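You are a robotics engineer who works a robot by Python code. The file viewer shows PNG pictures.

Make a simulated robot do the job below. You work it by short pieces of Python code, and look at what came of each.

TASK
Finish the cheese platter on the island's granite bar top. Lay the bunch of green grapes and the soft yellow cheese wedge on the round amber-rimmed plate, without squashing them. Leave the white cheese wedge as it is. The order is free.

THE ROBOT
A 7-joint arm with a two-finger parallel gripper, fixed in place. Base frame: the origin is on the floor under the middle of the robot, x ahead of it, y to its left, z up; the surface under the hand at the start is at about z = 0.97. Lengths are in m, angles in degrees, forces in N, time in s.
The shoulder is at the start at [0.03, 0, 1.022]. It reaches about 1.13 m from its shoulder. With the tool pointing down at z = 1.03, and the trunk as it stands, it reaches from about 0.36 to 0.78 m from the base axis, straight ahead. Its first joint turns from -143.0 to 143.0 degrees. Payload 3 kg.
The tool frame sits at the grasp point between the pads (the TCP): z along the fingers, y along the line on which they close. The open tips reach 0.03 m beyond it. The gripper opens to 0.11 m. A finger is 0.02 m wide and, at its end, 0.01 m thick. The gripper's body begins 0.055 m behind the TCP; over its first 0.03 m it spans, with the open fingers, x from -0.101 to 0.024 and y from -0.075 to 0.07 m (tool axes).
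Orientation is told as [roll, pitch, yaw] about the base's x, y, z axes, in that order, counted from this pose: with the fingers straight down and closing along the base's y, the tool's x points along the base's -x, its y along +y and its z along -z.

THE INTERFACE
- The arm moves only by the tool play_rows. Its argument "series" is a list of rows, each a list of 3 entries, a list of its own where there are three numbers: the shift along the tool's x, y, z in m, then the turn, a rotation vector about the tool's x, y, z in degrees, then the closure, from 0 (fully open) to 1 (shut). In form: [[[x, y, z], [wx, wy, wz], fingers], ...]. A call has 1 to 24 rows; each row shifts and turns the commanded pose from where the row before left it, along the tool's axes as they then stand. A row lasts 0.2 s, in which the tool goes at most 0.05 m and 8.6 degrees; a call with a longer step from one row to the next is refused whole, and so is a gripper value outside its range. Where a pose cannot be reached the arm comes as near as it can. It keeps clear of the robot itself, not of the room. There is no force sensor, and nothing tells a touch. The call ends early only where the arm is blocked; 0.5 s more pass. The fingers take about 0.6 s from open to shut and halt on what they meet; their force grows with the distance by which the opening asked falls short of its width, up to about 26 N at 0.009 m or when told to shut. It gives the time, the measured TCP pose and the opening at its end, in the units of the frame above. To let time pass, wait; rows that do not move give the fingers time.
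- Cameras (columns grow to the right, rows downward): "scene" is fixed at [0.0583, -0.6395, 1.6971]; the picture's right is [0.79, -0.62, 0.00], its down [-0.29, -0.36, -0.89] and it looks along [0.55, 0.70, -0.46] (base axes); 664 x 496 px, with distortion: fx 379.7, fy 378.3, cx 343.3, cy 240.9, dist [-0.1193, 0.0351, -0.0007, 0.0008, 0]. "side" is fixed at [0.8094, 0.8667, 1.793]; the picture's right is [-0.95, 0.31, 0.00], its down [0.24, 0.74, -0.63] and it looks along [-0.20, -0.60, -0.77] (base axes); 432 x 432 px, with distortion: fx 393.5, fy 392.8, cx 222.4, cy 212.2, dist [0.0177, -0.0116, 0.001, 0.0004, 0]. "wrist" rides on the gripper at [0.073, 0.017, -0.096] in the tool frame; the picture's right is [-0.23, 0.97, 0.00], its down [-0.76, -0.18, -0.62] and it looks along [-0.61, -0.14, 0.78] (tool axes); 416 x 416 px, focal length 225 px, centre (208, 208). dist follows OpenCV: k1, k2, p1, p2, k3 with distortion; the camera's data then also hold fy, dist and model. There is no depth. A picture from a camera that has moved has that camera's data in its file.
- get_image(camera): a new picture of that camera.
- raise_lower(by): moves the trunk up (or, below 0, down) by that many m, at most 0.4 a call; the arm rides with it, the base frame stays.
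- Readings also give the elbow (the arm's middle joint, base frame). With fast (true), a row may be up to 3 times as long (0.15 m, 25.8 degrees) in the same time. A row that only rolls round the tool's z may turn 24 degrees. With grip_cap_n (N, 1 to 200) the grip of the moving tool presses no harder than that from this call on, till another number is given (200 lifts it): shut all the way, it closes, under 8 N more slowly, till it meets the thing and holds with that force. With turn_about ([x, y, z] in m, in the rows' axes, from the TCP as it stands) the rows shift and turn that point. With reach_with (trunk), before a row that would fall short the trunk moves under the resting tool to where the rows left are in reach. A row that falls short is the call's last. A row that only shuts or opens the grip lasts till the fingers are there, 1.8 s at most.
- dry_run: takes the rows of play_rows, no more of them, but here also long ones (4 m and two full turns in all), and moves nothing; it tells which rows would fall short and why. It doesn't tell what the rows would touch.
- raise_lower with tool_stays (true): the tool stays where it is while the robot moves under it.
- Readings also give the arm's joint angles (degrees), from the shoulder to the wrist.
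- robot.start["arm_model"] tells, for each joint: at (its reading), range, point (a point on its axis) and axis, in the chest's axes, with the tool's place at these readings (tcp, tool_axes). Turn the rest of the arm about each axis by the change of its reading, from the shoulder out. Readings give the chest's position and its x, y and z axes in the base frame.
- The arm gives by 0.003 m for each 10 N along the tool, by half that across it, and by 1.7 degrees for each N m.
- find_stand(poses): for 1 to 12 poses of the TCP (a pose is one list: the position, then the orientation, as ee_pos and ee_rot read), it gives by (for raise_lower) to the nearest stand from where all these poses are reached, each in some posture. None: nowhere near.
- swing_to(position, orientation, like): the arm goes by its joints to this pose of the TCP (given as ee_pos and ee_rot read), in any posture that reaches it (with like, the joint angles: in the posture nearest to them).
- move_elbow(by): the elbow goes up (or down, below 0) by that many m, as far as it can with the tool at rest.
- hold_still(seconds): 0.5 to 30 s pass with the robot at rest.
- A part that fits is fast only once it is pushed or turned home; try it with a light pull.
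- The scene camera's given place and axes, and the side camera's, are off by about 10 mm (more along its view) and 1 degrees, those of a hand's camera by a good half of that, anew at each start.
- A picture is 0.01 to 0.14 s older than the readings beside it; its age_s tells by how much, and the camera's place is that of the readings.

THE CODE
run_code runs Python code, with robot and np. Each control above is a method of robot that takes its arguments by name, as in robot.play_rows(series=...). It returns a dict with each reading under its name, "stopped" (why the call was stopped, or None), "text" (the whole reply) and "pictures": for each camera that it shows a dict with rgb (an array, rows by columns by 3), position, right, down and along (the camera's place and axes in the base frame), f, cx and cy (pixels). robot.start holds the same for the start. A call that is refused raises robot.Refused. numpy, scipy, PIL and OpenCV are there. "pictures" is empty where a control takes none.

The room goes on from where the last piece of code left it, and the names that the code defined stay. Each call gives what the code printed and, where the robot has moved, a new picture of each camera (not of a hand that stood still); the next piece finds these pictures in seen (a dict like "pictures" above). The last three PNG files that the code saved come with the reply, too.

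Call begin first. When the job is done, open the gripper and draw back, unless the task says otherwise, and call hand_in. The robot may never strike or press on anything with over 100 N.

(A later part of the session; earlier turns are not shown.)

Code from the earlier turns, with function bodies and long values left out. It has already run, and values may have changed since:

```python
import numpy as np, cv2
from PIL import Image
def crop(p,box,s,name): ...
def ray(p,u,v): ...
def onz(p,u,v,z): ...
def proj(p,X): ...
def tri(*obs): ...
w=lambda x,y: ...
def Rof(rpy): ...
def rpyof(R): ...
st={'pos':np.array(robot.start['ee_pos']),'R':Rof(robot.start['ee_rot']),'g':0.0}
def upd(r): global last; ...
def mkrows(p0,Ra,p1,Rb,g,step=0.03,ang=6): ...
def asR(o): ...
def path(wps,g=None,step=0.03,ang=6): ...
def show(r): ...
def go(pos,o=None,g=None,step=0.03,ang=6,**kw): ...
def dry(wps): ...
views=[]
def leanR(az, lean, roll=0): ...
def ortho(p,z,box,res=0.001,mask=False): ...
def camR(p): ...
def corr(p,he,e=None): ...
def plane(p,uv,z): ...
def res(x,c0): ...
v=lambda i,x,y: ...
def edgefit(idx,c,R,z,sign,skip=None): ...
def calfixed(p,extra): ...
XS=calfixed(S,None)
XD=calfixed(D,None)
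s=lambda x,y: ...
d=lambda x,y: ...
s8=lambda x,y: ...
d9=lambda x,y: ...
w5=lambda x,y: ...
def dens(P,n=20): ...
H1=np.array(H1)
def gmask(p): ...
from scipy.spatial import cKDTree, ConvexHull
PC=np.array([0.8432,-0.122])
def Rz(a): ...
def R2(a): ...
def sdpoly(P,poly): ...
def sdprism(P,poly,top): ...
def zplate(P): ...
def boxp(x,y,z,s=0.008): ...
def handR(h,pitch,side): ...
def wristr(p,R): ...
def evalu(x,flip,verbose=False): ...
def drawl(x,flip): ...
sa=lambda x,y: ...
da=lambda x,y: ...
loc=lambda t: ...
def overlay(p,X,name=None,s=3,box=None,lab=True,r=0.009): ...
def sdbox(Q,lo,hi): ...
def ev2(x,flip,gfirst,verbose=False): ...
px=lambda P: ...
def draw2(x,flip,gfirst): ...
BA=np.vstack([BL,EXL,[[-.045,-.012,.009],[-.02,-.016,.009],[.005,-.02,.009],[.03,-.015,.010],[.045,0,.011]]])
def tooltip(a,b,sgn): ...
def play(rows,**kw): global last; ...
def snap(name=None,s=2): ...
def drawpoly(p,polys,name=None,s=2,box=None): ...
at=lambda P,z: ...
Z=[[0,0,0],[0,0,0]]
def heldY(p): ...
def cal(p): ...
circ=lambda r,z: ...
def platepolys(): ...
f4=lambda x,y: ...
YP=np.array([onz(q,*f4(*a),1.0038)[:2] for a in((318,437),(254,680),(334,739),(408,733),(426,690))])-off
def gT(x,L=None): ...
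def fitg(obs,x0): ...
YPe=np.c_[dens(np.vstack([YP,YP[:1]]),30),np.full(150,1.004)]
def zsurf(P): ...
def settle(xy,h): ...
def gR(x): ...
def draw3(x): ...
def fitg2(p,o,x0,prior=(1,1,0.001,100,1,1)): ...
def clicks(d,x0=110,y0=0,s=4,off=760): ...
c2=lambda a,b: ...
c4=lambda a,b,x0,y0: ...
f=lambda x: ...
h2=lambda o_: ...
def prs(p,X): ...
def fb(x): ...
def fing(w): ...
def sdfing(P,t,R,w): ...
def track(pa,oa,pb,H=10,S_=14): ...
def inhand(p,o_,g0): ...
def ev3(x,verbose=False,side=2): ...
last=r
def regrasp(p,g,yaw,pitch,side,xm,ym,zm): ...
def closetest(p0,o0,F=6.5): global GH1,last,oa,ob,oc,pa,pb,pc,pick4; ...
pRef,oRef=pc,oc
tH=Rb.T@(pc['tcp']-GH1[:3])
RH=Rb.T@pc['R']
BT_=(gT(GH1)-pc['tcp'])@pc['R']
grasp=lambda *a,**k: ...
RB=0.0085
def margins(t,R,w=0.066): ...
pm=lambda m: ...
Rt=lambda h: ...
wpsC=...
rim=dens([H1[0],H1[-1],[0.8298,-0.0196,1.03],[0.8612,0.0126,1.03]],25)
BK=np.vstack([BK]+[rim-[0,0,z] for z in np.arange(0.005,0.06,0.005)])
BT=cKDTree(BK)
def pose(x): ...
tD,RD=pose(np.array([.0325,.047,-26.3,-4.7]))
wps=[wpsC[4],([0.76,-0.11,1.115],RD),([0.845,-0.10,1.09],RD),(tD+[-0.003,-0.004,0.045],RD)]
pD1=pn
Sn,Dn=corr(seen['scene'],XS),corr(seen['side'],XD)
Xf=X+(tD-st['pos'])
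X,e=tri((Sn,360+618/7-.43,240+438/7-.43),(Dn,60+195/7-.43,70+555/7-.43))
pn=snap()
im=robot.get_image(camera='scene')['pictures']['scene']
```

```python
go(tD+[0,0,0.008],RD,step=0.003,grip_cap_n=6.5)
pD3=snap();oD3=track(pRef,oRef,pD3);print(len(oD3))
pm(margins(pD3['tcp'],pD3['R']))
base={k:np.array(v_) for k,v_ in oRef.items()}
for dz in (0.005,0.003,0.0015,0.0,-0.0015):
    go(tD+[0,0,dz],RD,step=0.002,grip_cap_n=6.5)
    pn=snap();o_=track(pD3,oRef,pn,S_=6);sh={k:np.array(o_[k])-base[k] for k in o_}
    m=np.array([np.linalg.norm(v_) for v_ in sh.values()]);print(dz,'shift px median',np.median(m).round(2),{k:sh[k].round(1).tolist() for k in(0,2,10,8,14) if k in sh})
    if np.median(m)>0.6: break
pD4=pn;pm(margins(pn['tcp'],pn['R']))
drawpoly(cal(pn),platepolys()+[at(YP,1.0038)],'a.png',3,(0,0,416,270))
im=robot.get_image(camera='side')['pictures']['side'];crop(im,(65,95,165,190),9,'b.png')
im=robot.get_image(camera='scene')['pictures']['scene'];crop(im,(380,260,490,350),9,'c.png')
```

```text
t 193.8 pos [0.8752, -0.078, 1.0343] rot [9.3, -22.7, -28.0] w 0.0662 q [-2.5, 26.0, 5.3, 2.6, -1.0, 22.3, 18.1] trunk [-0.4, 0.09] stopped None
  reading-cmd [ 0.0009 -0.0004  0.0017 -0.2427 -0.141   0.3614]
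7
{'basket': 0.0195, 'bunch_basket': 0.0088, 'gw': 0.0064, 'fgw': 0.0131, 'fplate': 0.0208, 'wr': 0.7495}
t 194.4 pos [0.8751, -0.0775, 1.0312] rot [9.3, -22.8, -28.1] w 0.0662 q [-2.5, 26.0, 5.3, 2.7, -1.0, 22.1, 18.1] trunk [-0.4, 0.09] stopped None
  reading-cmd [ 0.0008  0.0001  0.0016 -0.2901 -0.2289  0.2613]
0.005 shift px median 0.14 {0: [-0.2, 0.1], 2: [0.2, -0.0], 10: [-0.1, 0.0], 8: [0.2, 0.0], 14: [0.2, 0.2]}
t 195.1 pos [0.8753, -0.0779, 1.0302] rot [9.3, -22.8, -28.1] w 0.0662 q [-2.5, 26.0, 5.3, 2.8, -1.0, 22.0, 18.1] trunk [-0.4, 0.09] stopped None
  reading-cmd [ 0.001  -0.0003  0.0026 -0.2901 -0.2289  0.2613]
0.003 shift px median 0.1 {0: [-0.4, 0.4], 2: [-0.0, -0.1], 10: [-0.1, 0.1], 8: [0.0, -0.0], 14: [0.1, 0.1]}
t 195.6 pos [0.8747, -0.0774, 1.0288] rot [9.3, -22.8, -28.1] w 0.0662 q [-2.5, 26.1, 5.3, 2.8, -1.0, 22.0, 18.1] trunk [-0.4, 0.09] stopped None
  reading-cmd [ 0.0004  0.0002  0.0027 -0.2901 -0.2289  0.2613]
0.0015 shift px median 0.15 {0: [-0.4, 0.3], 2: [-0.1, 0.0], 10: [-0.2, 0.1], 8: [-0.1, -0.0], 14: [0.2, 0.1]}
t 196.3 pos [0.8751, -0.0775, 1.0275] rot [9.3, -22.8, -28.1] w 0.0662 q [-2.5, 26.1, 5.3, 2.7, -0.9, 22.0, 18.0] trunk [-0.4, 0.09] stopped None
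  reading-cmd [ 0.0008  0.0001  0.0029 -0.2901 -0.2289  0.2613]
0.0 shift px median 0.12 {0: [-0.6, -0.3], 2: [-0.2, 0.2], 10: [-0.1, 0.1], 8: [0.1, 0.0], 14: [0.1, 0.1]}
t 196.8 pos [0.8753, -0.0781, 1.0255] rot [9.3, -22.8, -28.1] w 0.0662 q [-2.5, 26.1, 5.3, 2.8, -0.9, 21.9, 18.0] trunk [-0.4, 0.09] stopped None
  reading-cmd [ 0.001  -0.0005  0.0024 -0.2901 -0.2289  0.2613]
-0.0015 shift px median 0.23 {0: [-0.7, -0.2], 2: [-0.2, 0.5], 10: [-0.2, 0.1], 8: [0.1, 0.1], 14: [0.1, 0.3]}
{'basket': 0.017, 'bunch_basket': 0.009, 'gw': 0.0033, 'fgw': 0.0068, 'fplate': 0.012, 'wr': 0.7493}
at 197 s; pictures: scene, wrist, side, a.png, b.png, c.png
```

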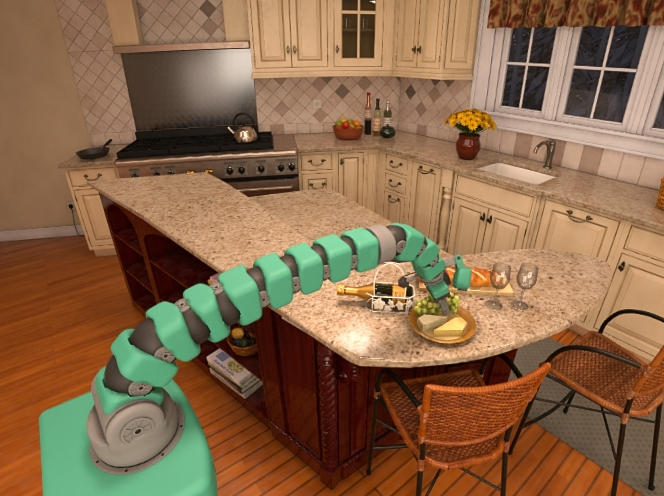

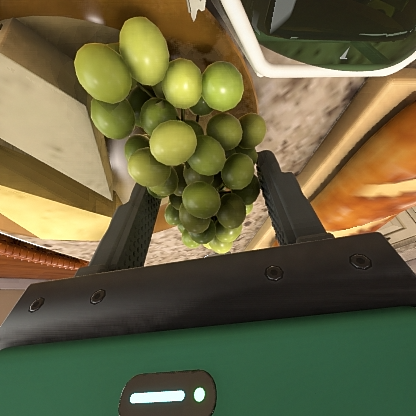

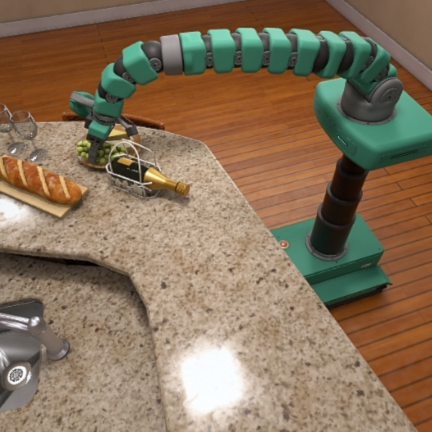

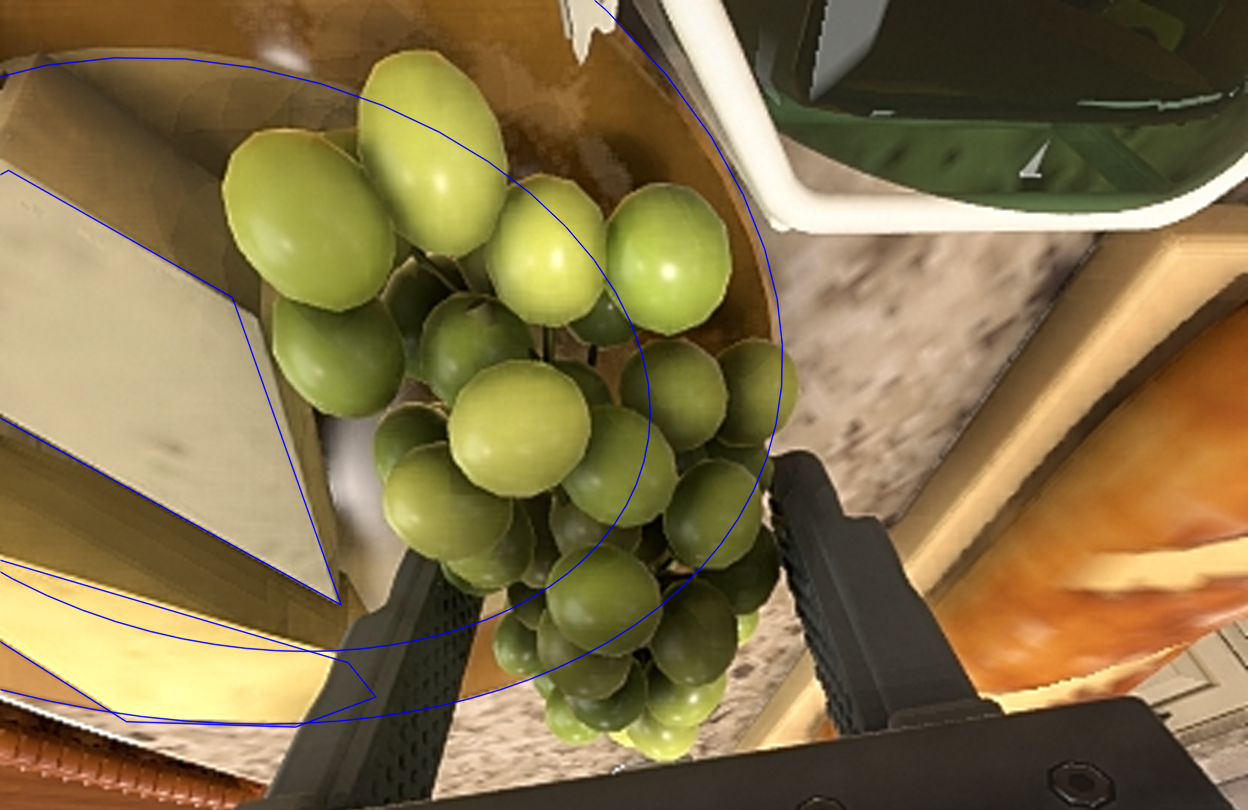

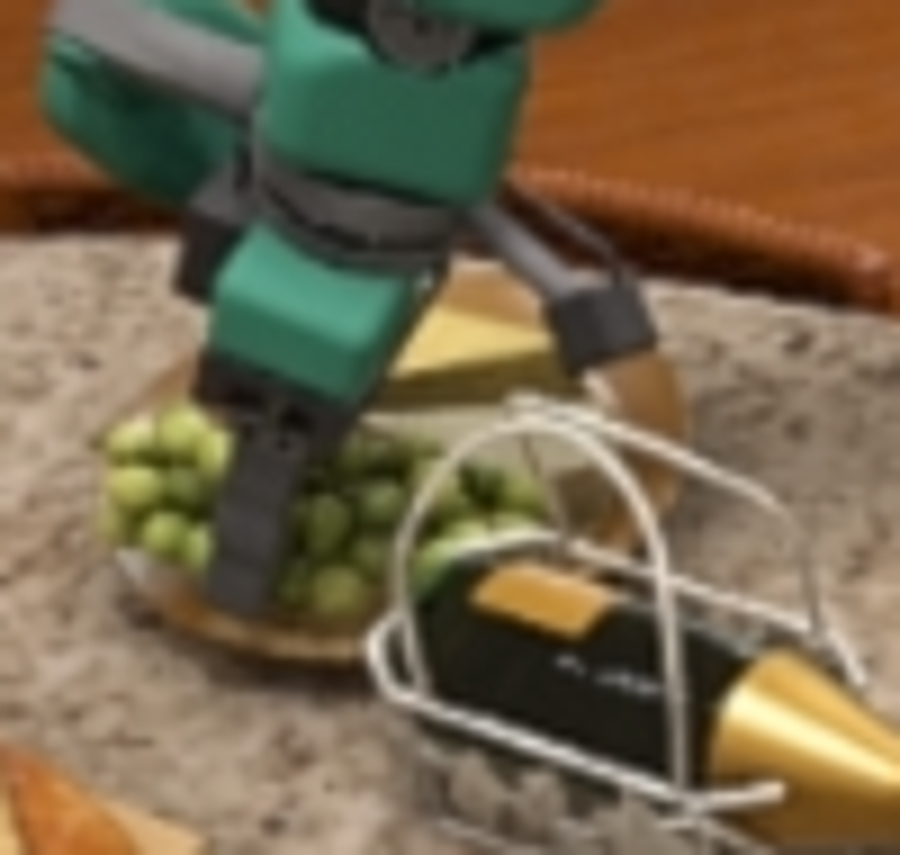

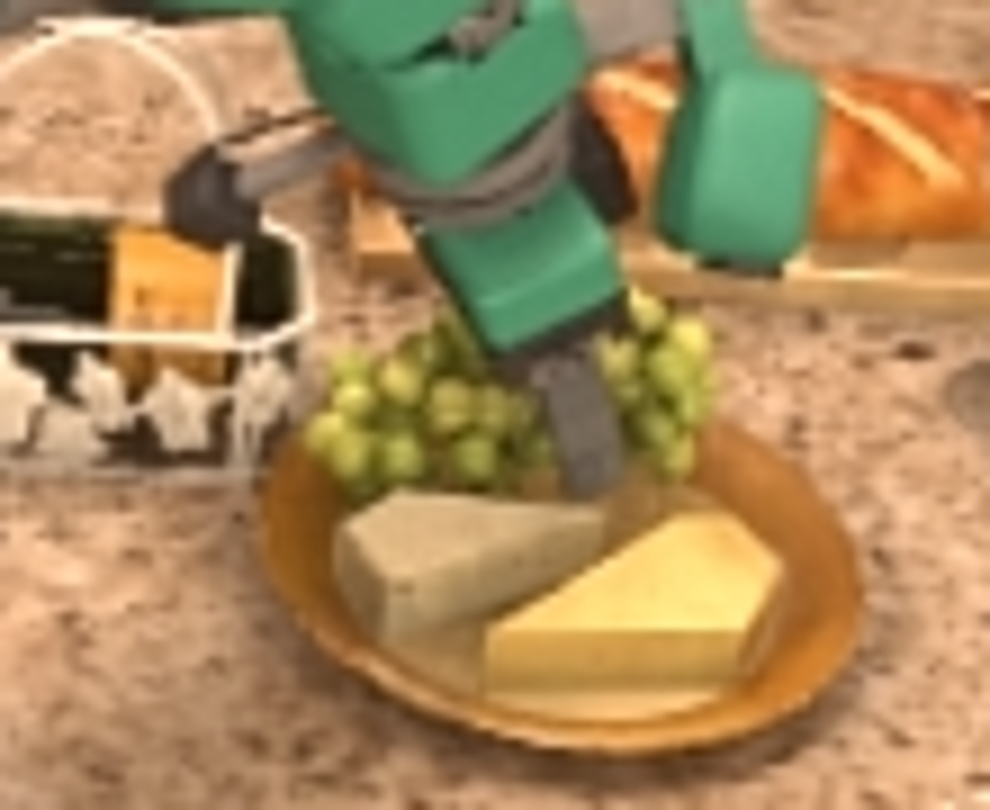

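```python
for dz in (-0.0027,-0.0039,-0.0051,-0.0063):
    go(tD+[0,0,dz],RD,step=0.002,grip_cap_n=6.5)
    pn=snap();o_=track(pD4,oRef,pn,S_=6);sh={k:np.array(o_[k])-base[k] for k in o_}
    m=np.array([np.linalg.norm(v_) for v_ in sh.values()]);print(dz,'shift px median',np.median(m).round(2),{k:sh[k].round(1).tolist() for k in(0,2,10,8,14) if k in sh})
    if np.median(m)>0.55: break
pD5=pn;pm(margins(pn['tcp'],pn['R']))
Image.fromarray(np.hstack([drawpoly(q,[],None,4,(50,0,290,270)) for q in (pD4,pD5)])).save('a.png')
im=robot.get_image(camera='scene')['pictures']['scene'];crop(im,(380,260,490,350),9,'c.png')
```

```text
t 197.3 pos [0.8769, -0.0787, 1.0236] rot [9.3, -22.8, -28.1] w 0.0662 q [-2.5, 26.2, 5.3, 2.8, -0.9, 21.9, 18.1] trunk [-0.4, 0.09] stopped None
  reading-cmd [ 0.0026 -0.0011  0.0017 -0.2901 -0.2289  0.2613]
-0.0027 shift px median 0.14 {0: [0.4, -0.3], 2: [-0.1, 0.1], 10: [-0.1, -0.0], 8: [0.0, -0.0], 14: [0.3, 0.0]}
t 197.9 pos [0.8753, -0.078, 1.0218] rot [9.3, -22.8, -28.1] w 0.0662 q [-2.5, 26.2, 5.3, 2.9, -0.9, 21.8, 18.1] trunk [-0.4, 0.09] stopped None
  reading-cmd [ 0.001  -0.0004  0.0011 -0.2901 -0.2289  0.2613]
-0.0039 shift px median 0.18 {0: [0.2, -0.3], 2: [-0.1, -0.0], 10: [-0.1, -0.0], 8: [-0.3, -0.2], 14: [0.4, 0.1]}
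t 198.2 pos [0.8755, -0.0772, 1.0207] rot [9.3, -22.8, -28.1] w 0.0662 q [-2.5, 26.2, 5.3, 2.9, -0.9, 21.7, 18.0] trunk [-0.4, 0.09] stopped None
  reading-cmd [ 0.0012  0.0004  0.0012 -0.2901 -0.2289  0.2613]
-0.0051 shift px median 0.16 {0: [0.2, -0.2], 2: [-0.2, -0.1], 10: [-0.1, -0.0], 8: [-0.1, -0.1], 14: [0.4, 0.0]}
t 198.9 pos [0.8753, -0.0769, 1.0196] rot [9.3, -22.8, -28.1] w 0.0662 q [-2.5, 26.1, 5.3, 3.0, -0.9, 21.6, 18.0] trunk [-0.4, 0.09] stopped None
  reading-cmd [ 0.001   0.0007  0.0013 -0.2901 -0.2289  0.2613]
-0.0063 shift px median 0.22 {0: [0.1, -0.2], 2: [-0.5, 0.2], 10: [-0.0, -0.1], 8: [-0.2, -0.2], 14: [0.3, 0.0]}
{'basket': 0.0151, 'bunch_basket': 0.0079, 'gw': 0.0042, 'fgw': 0.0058, 'fplate': 0.0061, 'wr': 0.7492}
at 199 s; pictures: scene, wrist, side, a.png, c.png
```

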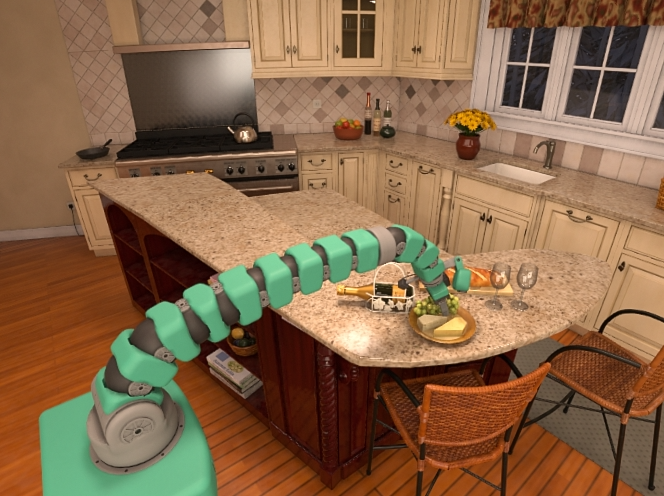

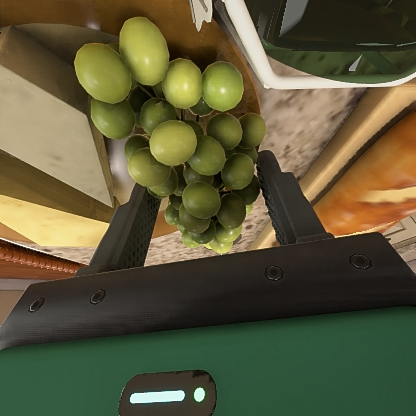

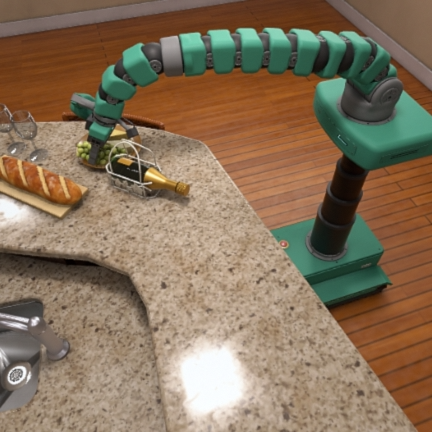

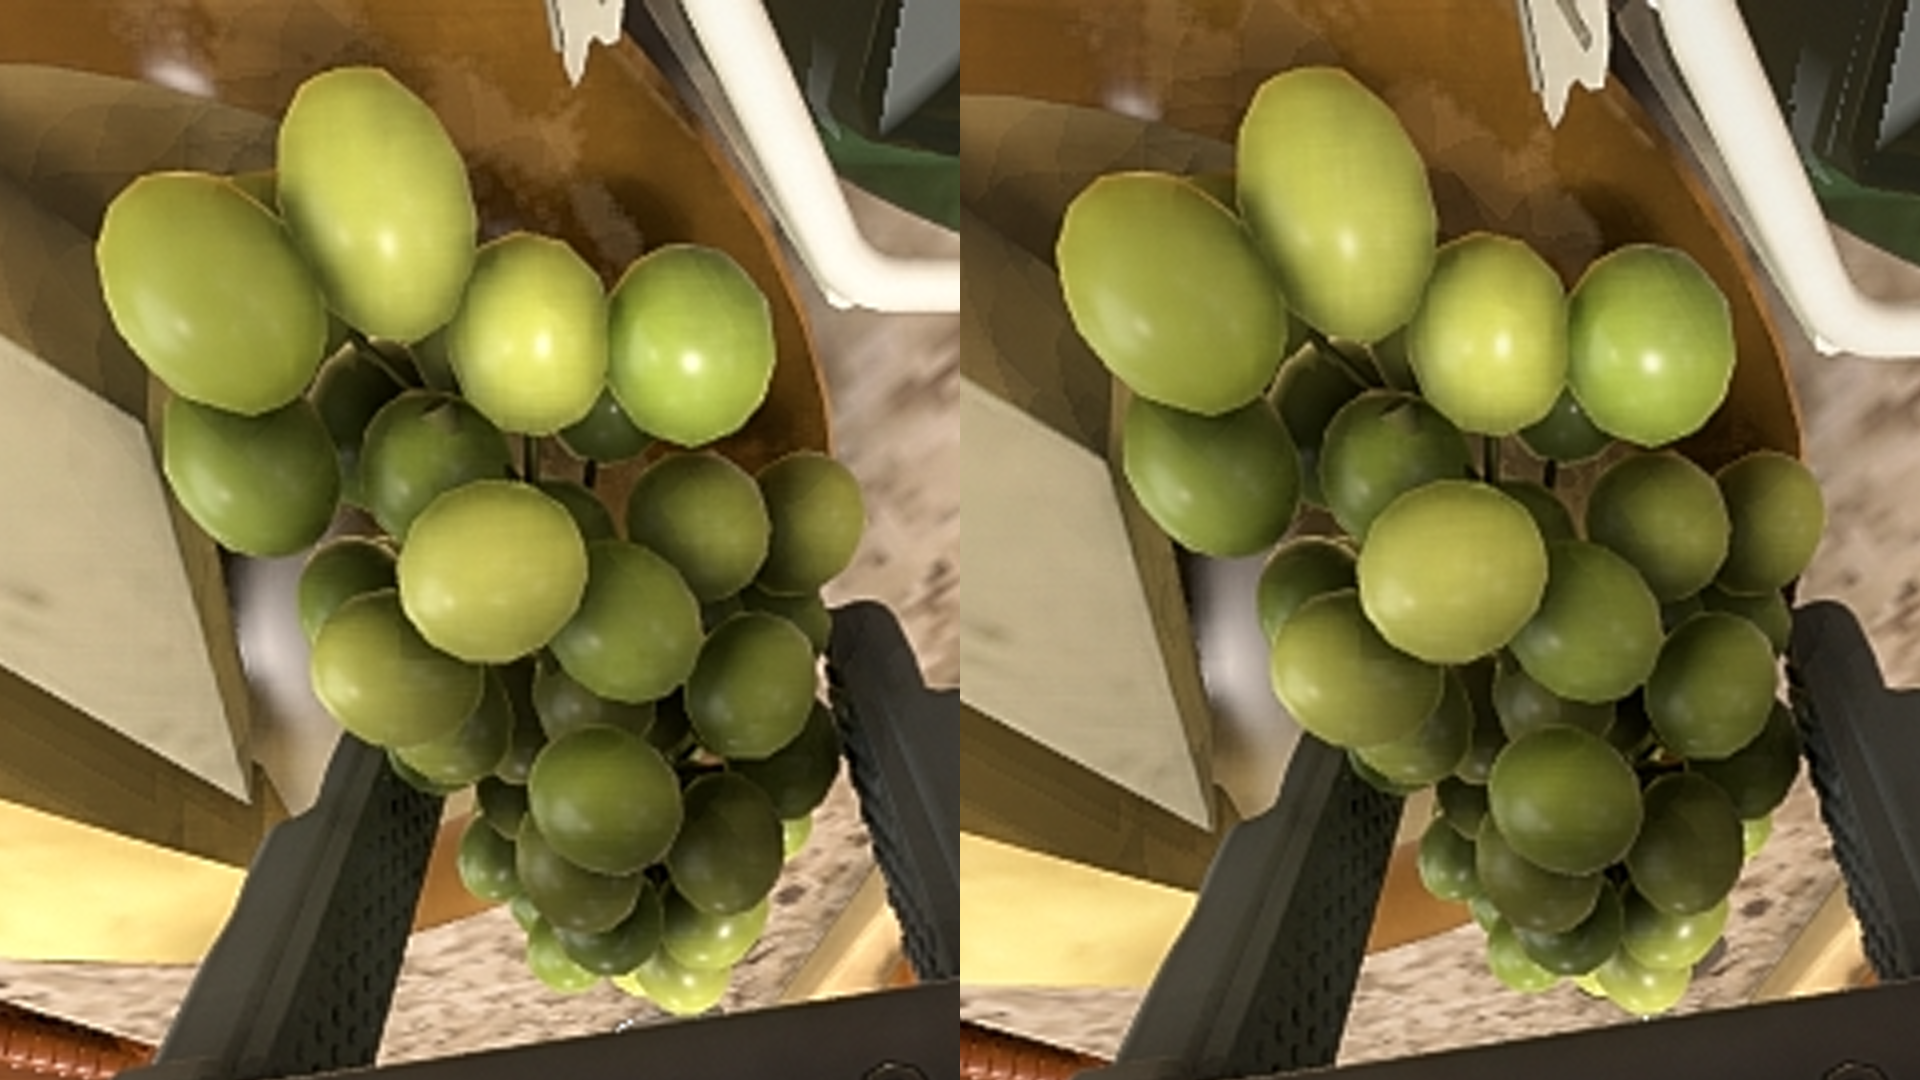

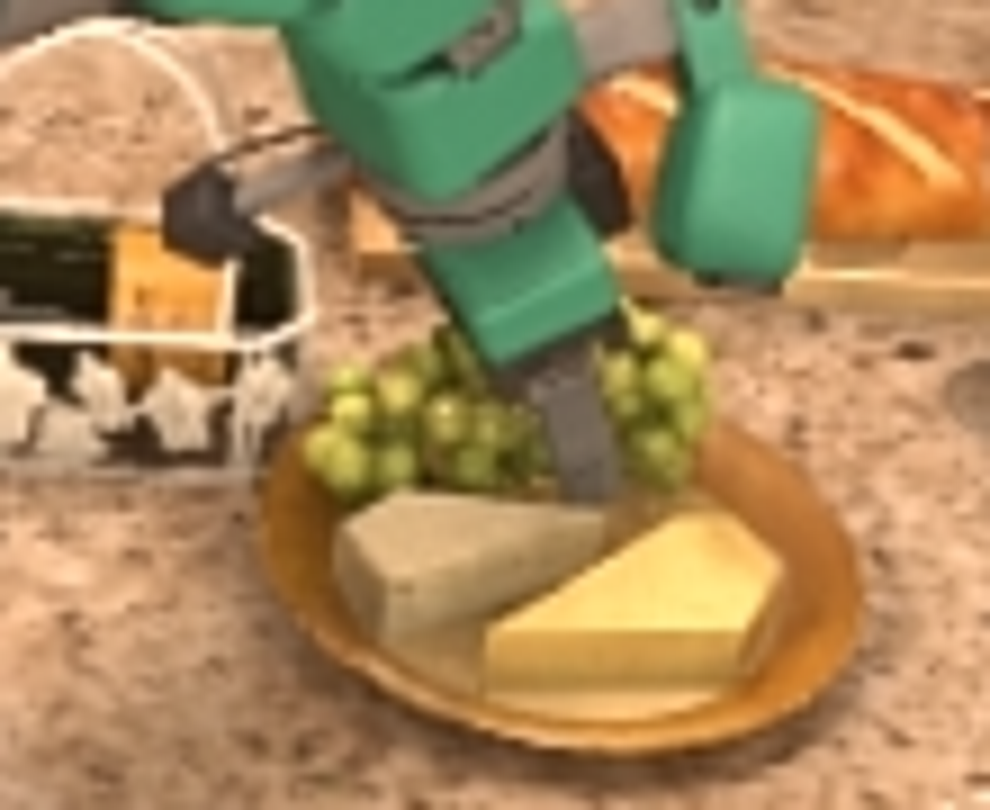

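```python
def lk(pa,pb,pts,win=21):
    g=lambda p:cv2.cvtColor(np.asarray(p['rgb']).astype(np.uint8),cv2.COLOR_RGB2GRAY)
    q,s_,e=cv2.calcOpticalFlowPyrLK(g(pa),g(pb),np.float32(pts)[:,None],None,winSize=(win,win),maxLevel=1);return q[:,0]-np.float32(pts)
bg=[(264,84),(198,24),(112,203),(85,112),(392,90)]
fg=[(160,62),(202,86),(98,98),(196,150),(222,205),(240,115)]
for a,b in zip(views[-7:-1],views[-6:]):
    print(round(b['cmd'][0][2]-a['cmd'][0][2],4),'bg',lk(a,b,bg)[:,1].round(2),'bunch',lk(a,b,fg,15).round(2).mean(0))
```

```text
-0.0015 bg [ 0.94 -0.99  1.63  0.94  0.25] bunch [-0.2233  0.17  ]
-0.0015 bg [3.85 3.7  1.9  0.68 2.22] bunch [ 0.4133 -0.13  ]
-0.0012 bg [3.86 3.   2.53 4.15 2.  ] bunch [-0.17    0.1467]
-0.0012 bg [2.52 2.66 1.06 1.75 1.96] bunch [-0.265   0.1733]
-0.0012 bg [1.51 1.58 0.75 1.25 1.54] bunch [-0.1467  0.115 ]
-0.0012 bg [3.29 3.31 1.79 2.21 3.18] bunch [ 0.0633 -0.1017]
at 199 s; pictures: none, as the robot has not moved
```

```python
prev=pD5
for dz in (-0.0073,-0.0083,-0.0093,-0.0103):
    go(tD+[0,0,dz],RD,step=0.002,grip_cap_n=6.5)
    pn=snap();b_=lk(prev,pn,bg)[:,1];f_=lk(pD5,pn,fg,15);prev=pn
    print(dz,'bg',b_.round(2),'bunch',f_.round(1).tolist())
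    if np.median(np.linalg.norm(f_,axis=1))>0.6 or np.median(b_)<0.6: break
pD6=pn;pm(margins(pn['tcp'],pn['R']))
Image.fromarray(np.hstack([drawpoly(q,[],None,4,(50,0,290,270)) for q in (pD5,pD6)])).save('a.png')
im=robot.get_image(camera='scene')['pictures']['scene'];crop(im,(380,260,490,350),9,'c.png')
```

```text
t 199.4 pos [0.8767, -0.0771, 1.0184] rot [9.2, -22.9, -28.0] w 0.0662 q [-2.5, 26.2, 5.3, 3.0, -0.9, 21.6, 18.1] trunk [-0.4, 0.09] stopped None
  reading-cmd [ 0.0024  0.0005  0.0011 -0.4185 -0.2737  0.3226]
-0.0073 bg [2.28 2.32 1.09 2.75 2.38] bunch [[-1.600000023841858, 0.5], [-0.10000000149011612, 1.2000000476837158], [-0.8999999761581421, -0.4000000059604645], [-0.30000001192092896, 0.4000000059604645], [-0.20000000298023224, 0.4000000059604645], [0.0, 0.20000000298023224]]
{'basket': 0.0136, 'bunch_basket': 0.0089, 'gw': 0.005, 'fgw': 0.0064, 'fplate': 0.0048, 'wr': 0.7503}
at 199 s; pictures: scene, wrist, side, a.png, c.png
```

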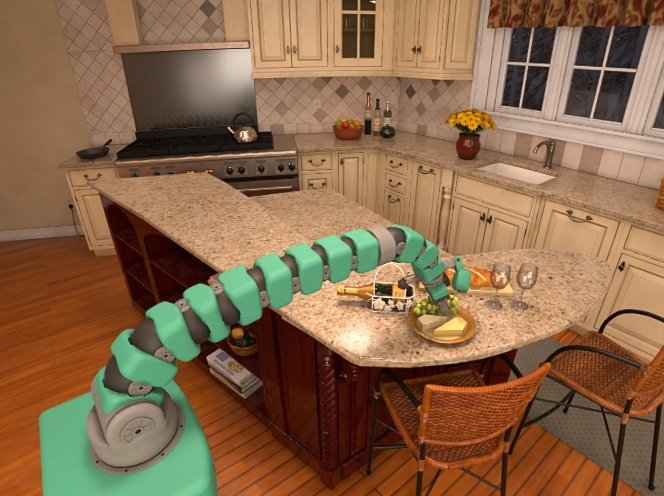

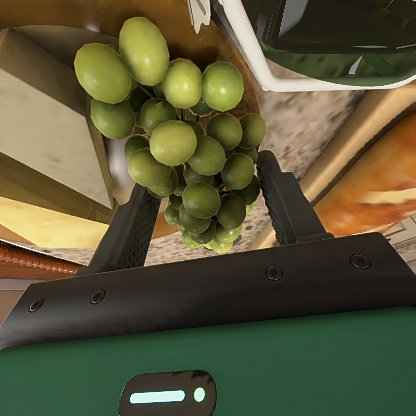

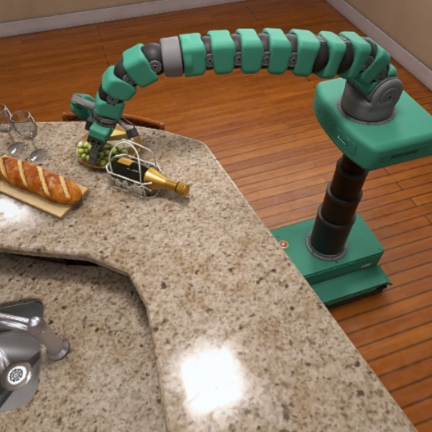

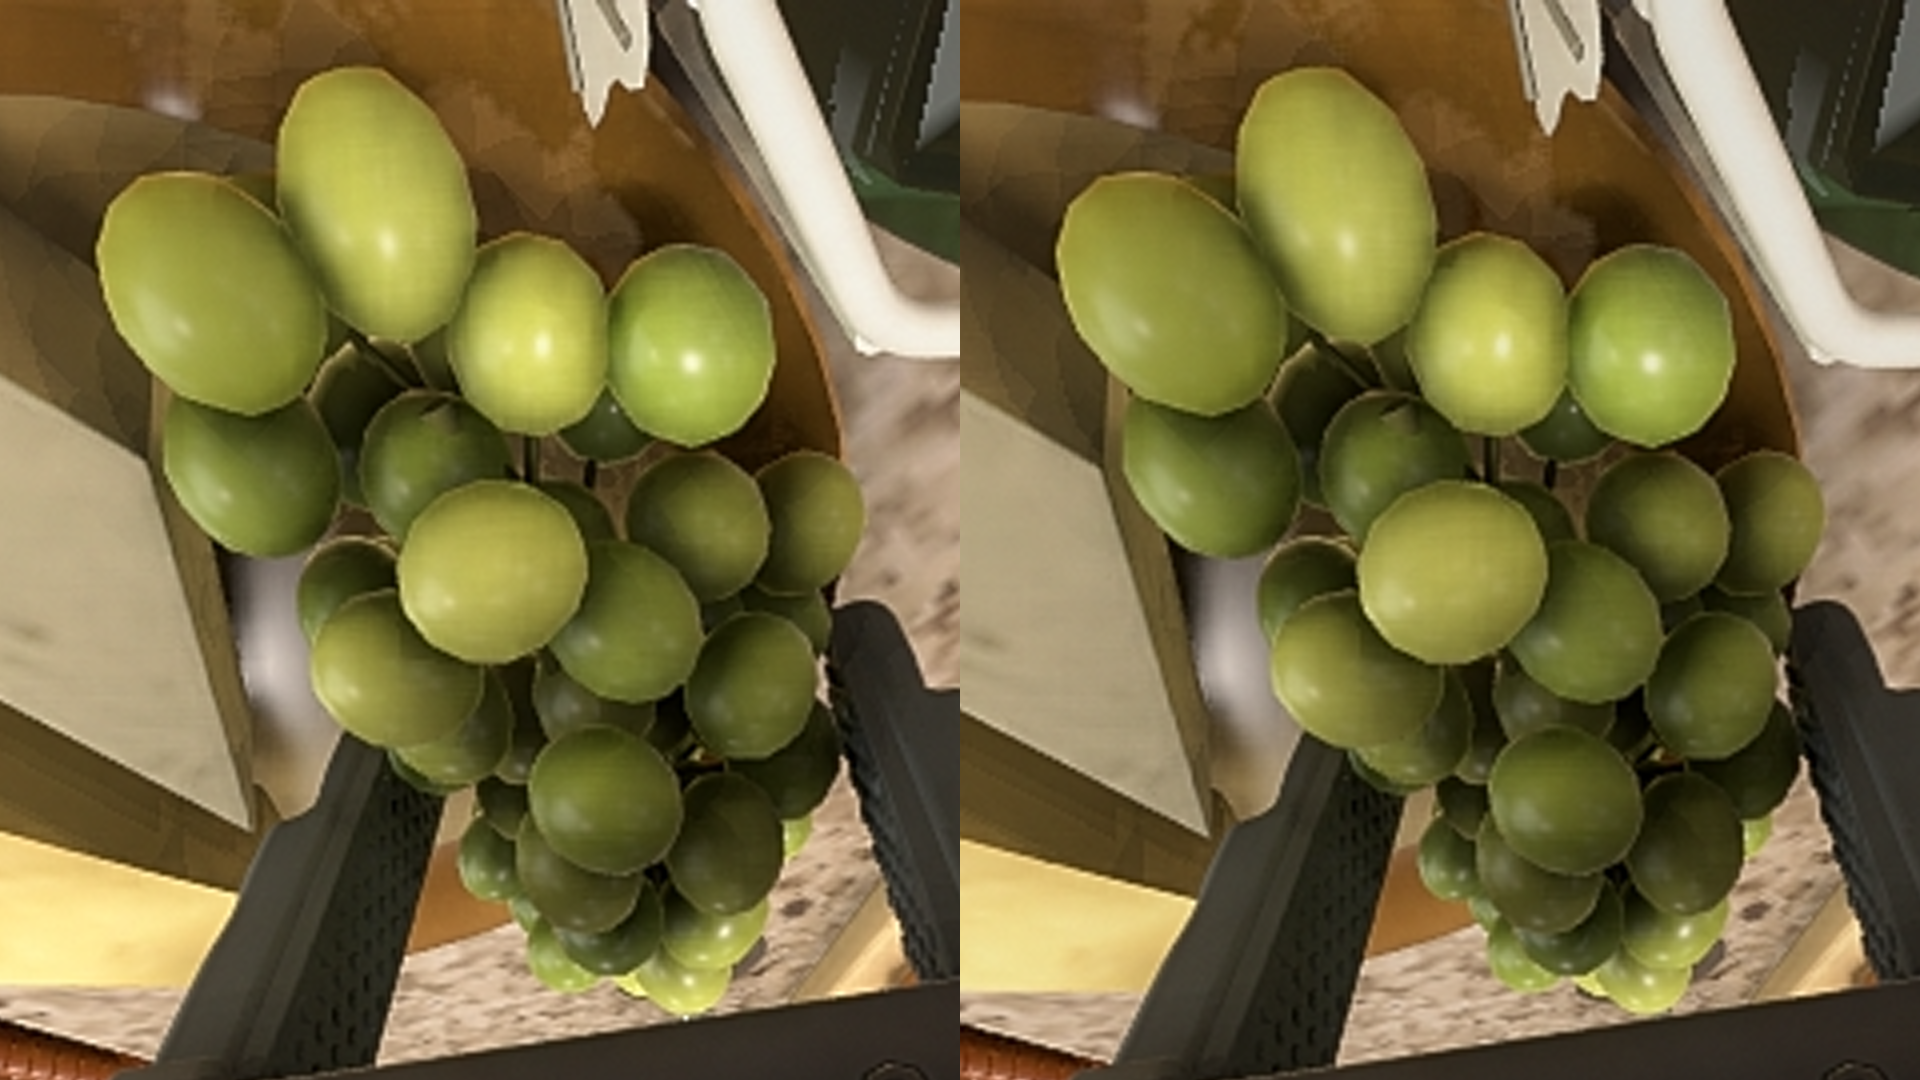

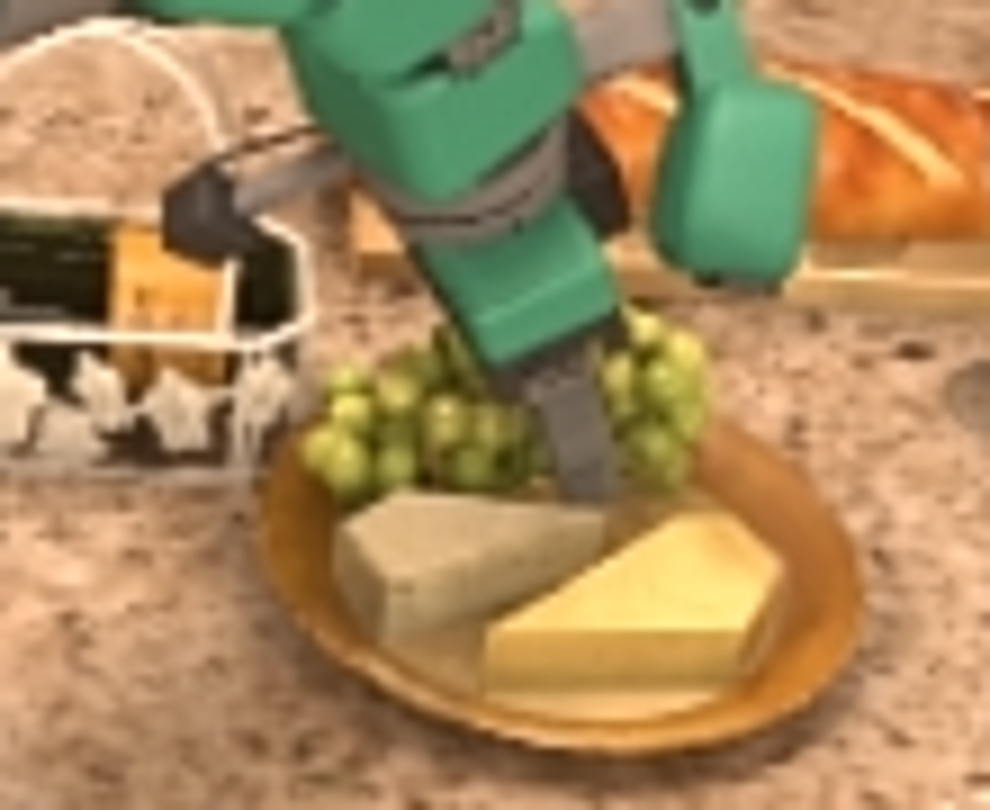

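```python
def edgeim(p):
    g=np.log(cv2.GaussianBlur(np.asarray(p['rgb']).astype(np.float32)[...,1],(0,0),0.8)+10)
    m=np.hypot(cv2.Sobel(g,cv2.CV_32F,1,0),cv2.Sobel(g,cv2.CV_32F,0,1));return dict(rgb=np.minimum(m,1.0))
fgp={0:(125,72),1:(165,95),2:(200,95),3:(175,135),4:(225,140),5:(205,195),6:(225,220)}
def bshift(a,b):
    o_=track(edgeim(a),fgp,edgeim(b),H=14,S_=5);return np.array([np.array(o_[k])-fgp[k] for k in o_])
for v_ in views[-8:]:print(round(v_['cmd'][0][2],4),bshift(pD4,v_)[:,1].round(2))
prev=pD6
for dz in (-0.0083,-0.0093,-0.0103):
    go(tD+[0,0,dz],RD,step=0.002,grip_cap_n=6.5)
    pn=snap();b_=lk(prev,pn,bg)[:,1];f_=bshift(pD4,pn);prev=pn
    print(dz,'bg',b_.round(2),'bunch',f_.round(2).tolist())
    if np.median(np.linalg.norm(f_,axis=1))>0.4 or np.median(b_)<0.6: break
pD7=pn;pm(margins(pn['tcp'],pn['R']))
Image.fromarray(np.hstack([drawpoly(q,[],None,4,(50,0,290,270)) for q in (pD5,pD7)])).save('a.png')
im=robot.get_image(camera='scene')['pictures']['scene'];crop(im,(380,260,490,350),9,'c.png')
```

```text
1.0261 [-0.11 -0.06 -0.05  0.02  0.08 -0.03 -0.03]
1.0246 [ 0.01 -0.   -0.05 -0.01  0.02 -0.01 -0.04]
1.0231 [ 0.01 -0.01 -0.02  0.    0.    0.01 -0.01]
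1.0219 [ 0.02  0.04 -0.02  0.01  0.07  0.04 -0.12]
1.0207 [ 0.07  0.04 -0.01  0.02  0.08 -0.01 -0.13]
1.0195 [ 0.1   0.01  0.05  0.02  0.07  0.04 -0.12]
1.0183 [ 0.12  0.04  0.04  0.    0.04 -0.01 -0.13]
1.0173 [ 0.39  0.23  0.13  0.13  0.15  0.13 -0.09]
t 199.8 pos [0.8766, -0.0771, 1.0183] rot [9.3, -22.8, -28.1] w 0.0662 q [-2.6, 26.2, 5.3, 3.0, -0.9, 21.5, 18.1] trunk [-0.4, 0.09] stopped None
  reading-cmd [ 0.0023  0.0005  0.002  -0.2901 -0.2289  0.2613]
-0.0083 bg [1.08 0.99 0.56 0.23 0.89] bunch [[-0.79, 1.15], [-0.19, 1.09], [-0.12, 0.71], [-0.13, 1.15], [0.04, 0.63], [0.29, 0.72], [0.14, -0.01]]
{'basket': 0.0136, 'bunch_basket': 0.0088, 'gw': 0.005, 'fgw': 0.0063, 'fplate': 0.0048, 'wr': 0.7505}
at 200 s; pictures: scene, wrist, side, a.png, c.png
```

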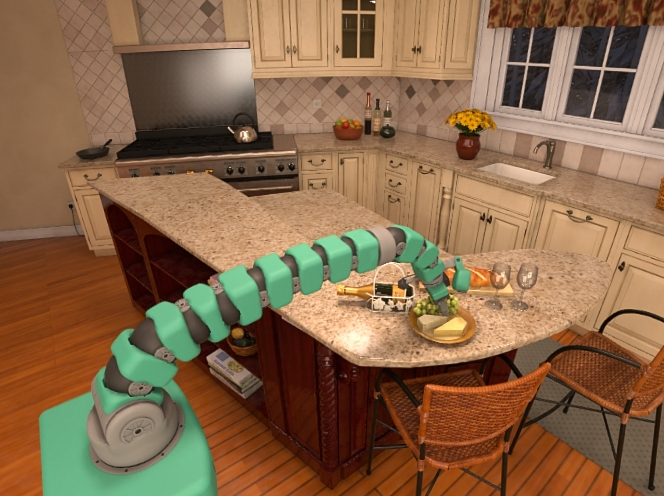

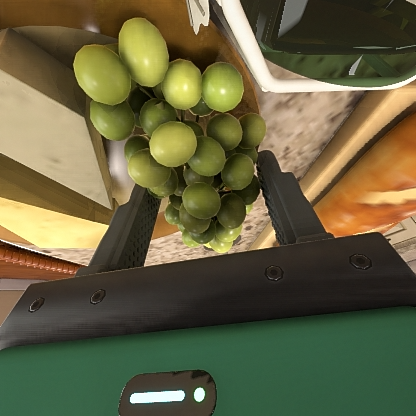

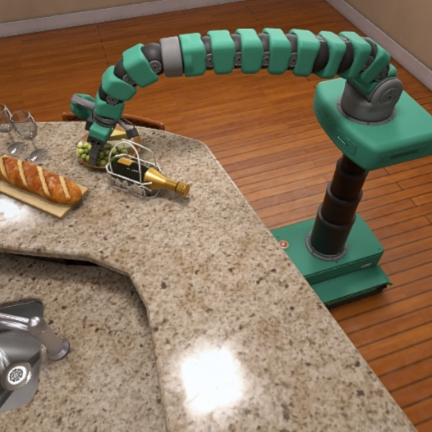

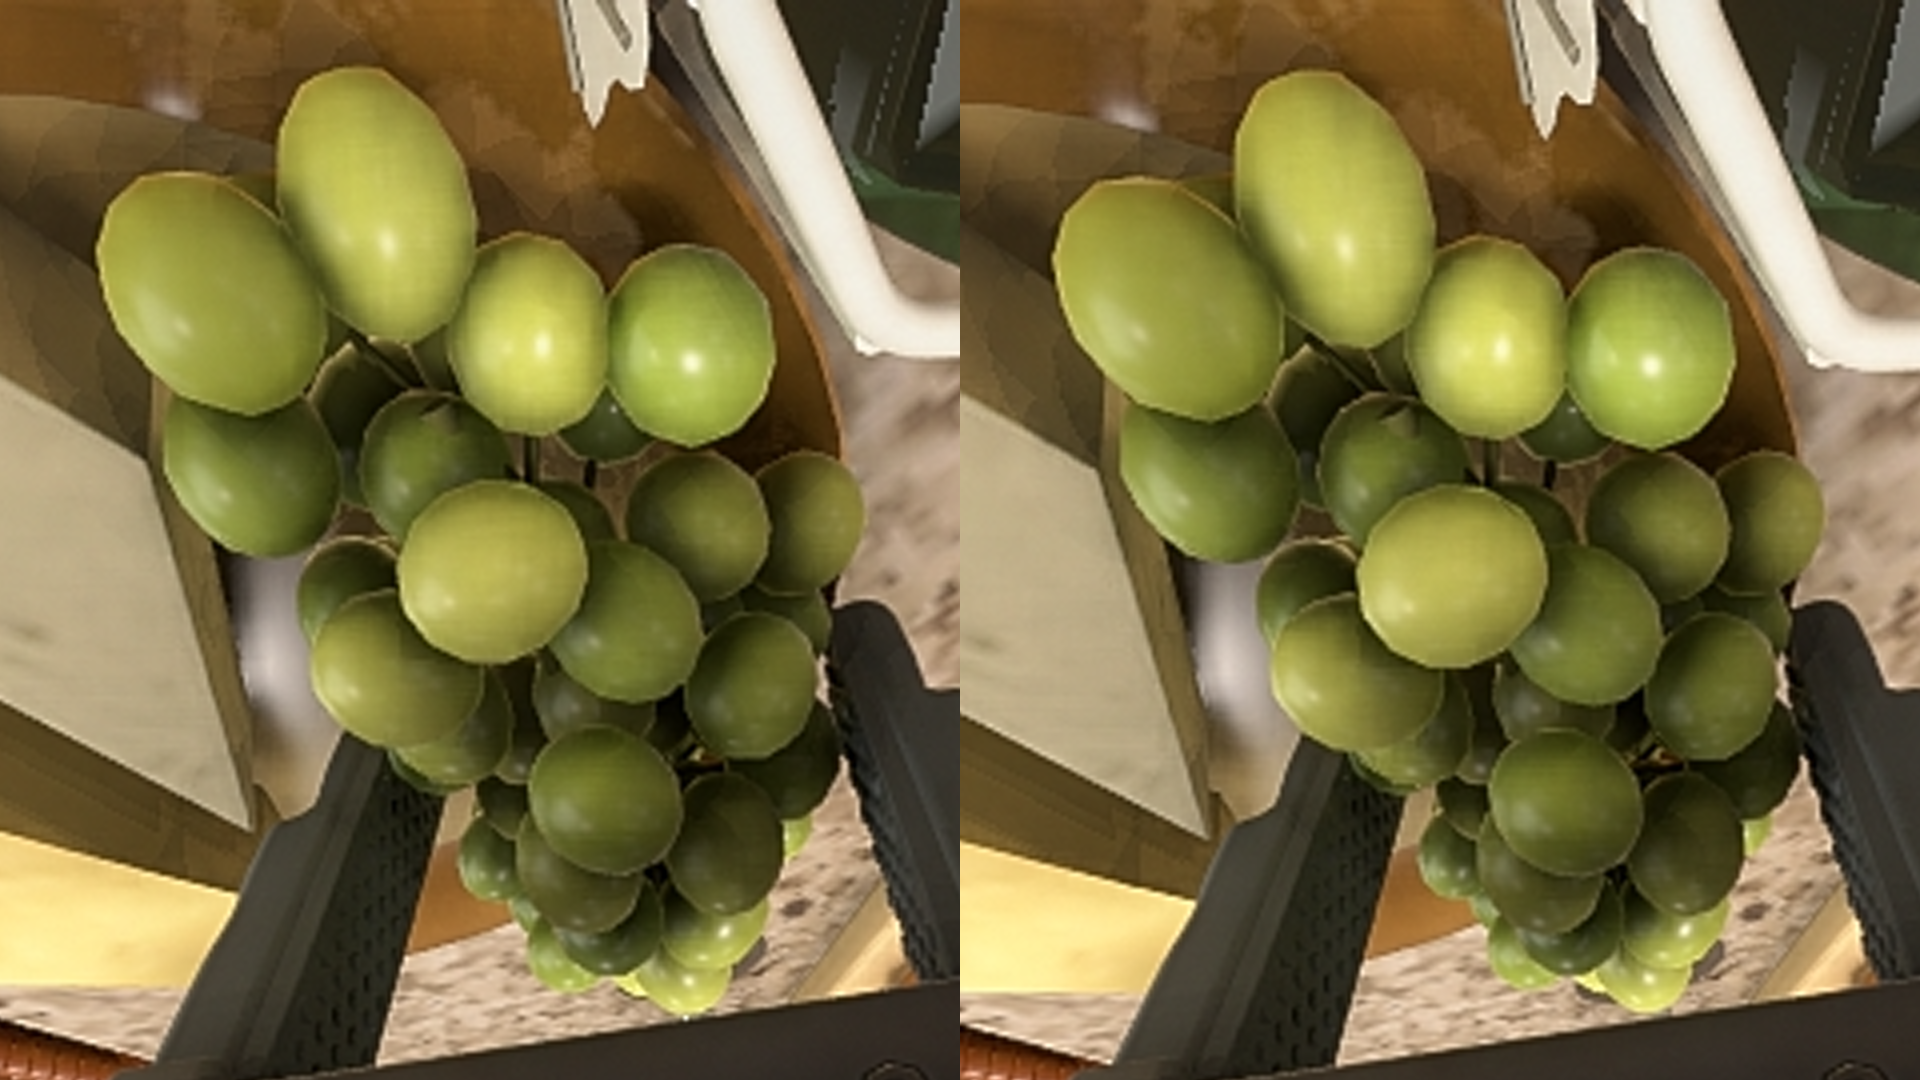

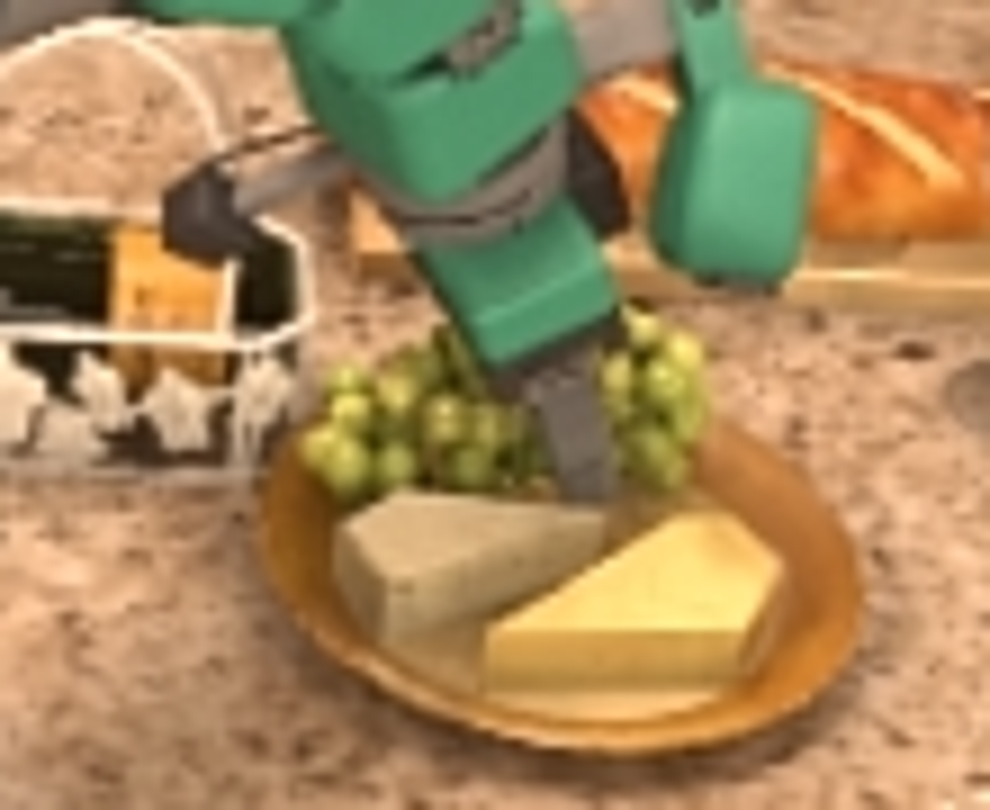

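```python
play([Z+[1.0]]*4,grip_cap_n=2)
pE0=snap();print(bshift(pD7,pE0).round(1).tolist())
play([Z+[0.325]],grip_cap_n=2)
last=robot.hold_still(seconds=1.0);show(last)
pE1=snap()
Image.fromarray(np.hstack([drawpoly(q,[],None,4,(50,0,290,270)) for q in (pE0,pE1)])).save('a.png')
im=robot.get_image(camera='scene')['pictures']['scene'];crop(im,(380,260,490,350),9,'c.png')
im=robot.get_image(camera='side')['pictures']['side'];crop(im,(65,95,165,190),9,'b.png')
```

```text
t 200.7 pos [0.8747, -0.0761, 1.0182] rot [9.2, -22.8, -28.0] w 0.0664 q [-2.6, 26.1, 5.3, 3.1, -1.0, 21.5, 18.1] trunk [-0.4, 0.09] stopped None
  reading-cmd [ 0.0004  0.0015  0.0019 -0.3713 -0.1855  0.3228]
[[-0.2, 0.9], [-0.2, 0.3], [0.1, 0.2], [-0.3, 0.3], [0.0, 0.0], [0.0, 0.1], [0.0, -0.1]]
t 201.9 pos [0.8748, -0.0757, 1.0178] rot [9.1, -22.8, -27.9] w 0.0746 q [-2.6, 26.3, 5.3, 2.9, -1.0, 21.7, 18.2] trunk [-0.4, 0.09] stopped None
  reading-cmd [ 0.0005  0.0019  0.0015 -0.4525 -0.1423  0.3843]
t 202.9 pos [0.875, -0.0757, 1.0179] rot [9.1, -22.8, -27.9] w 0.0746 q [-2.6, 26.3, 5.3, 2.9, -1.0, 21.7, 18.2] trunk [-0.4, 0.09] stopped None
at 203 s; pictures: scene, wrist, side, a.png, c.png, b.png
```

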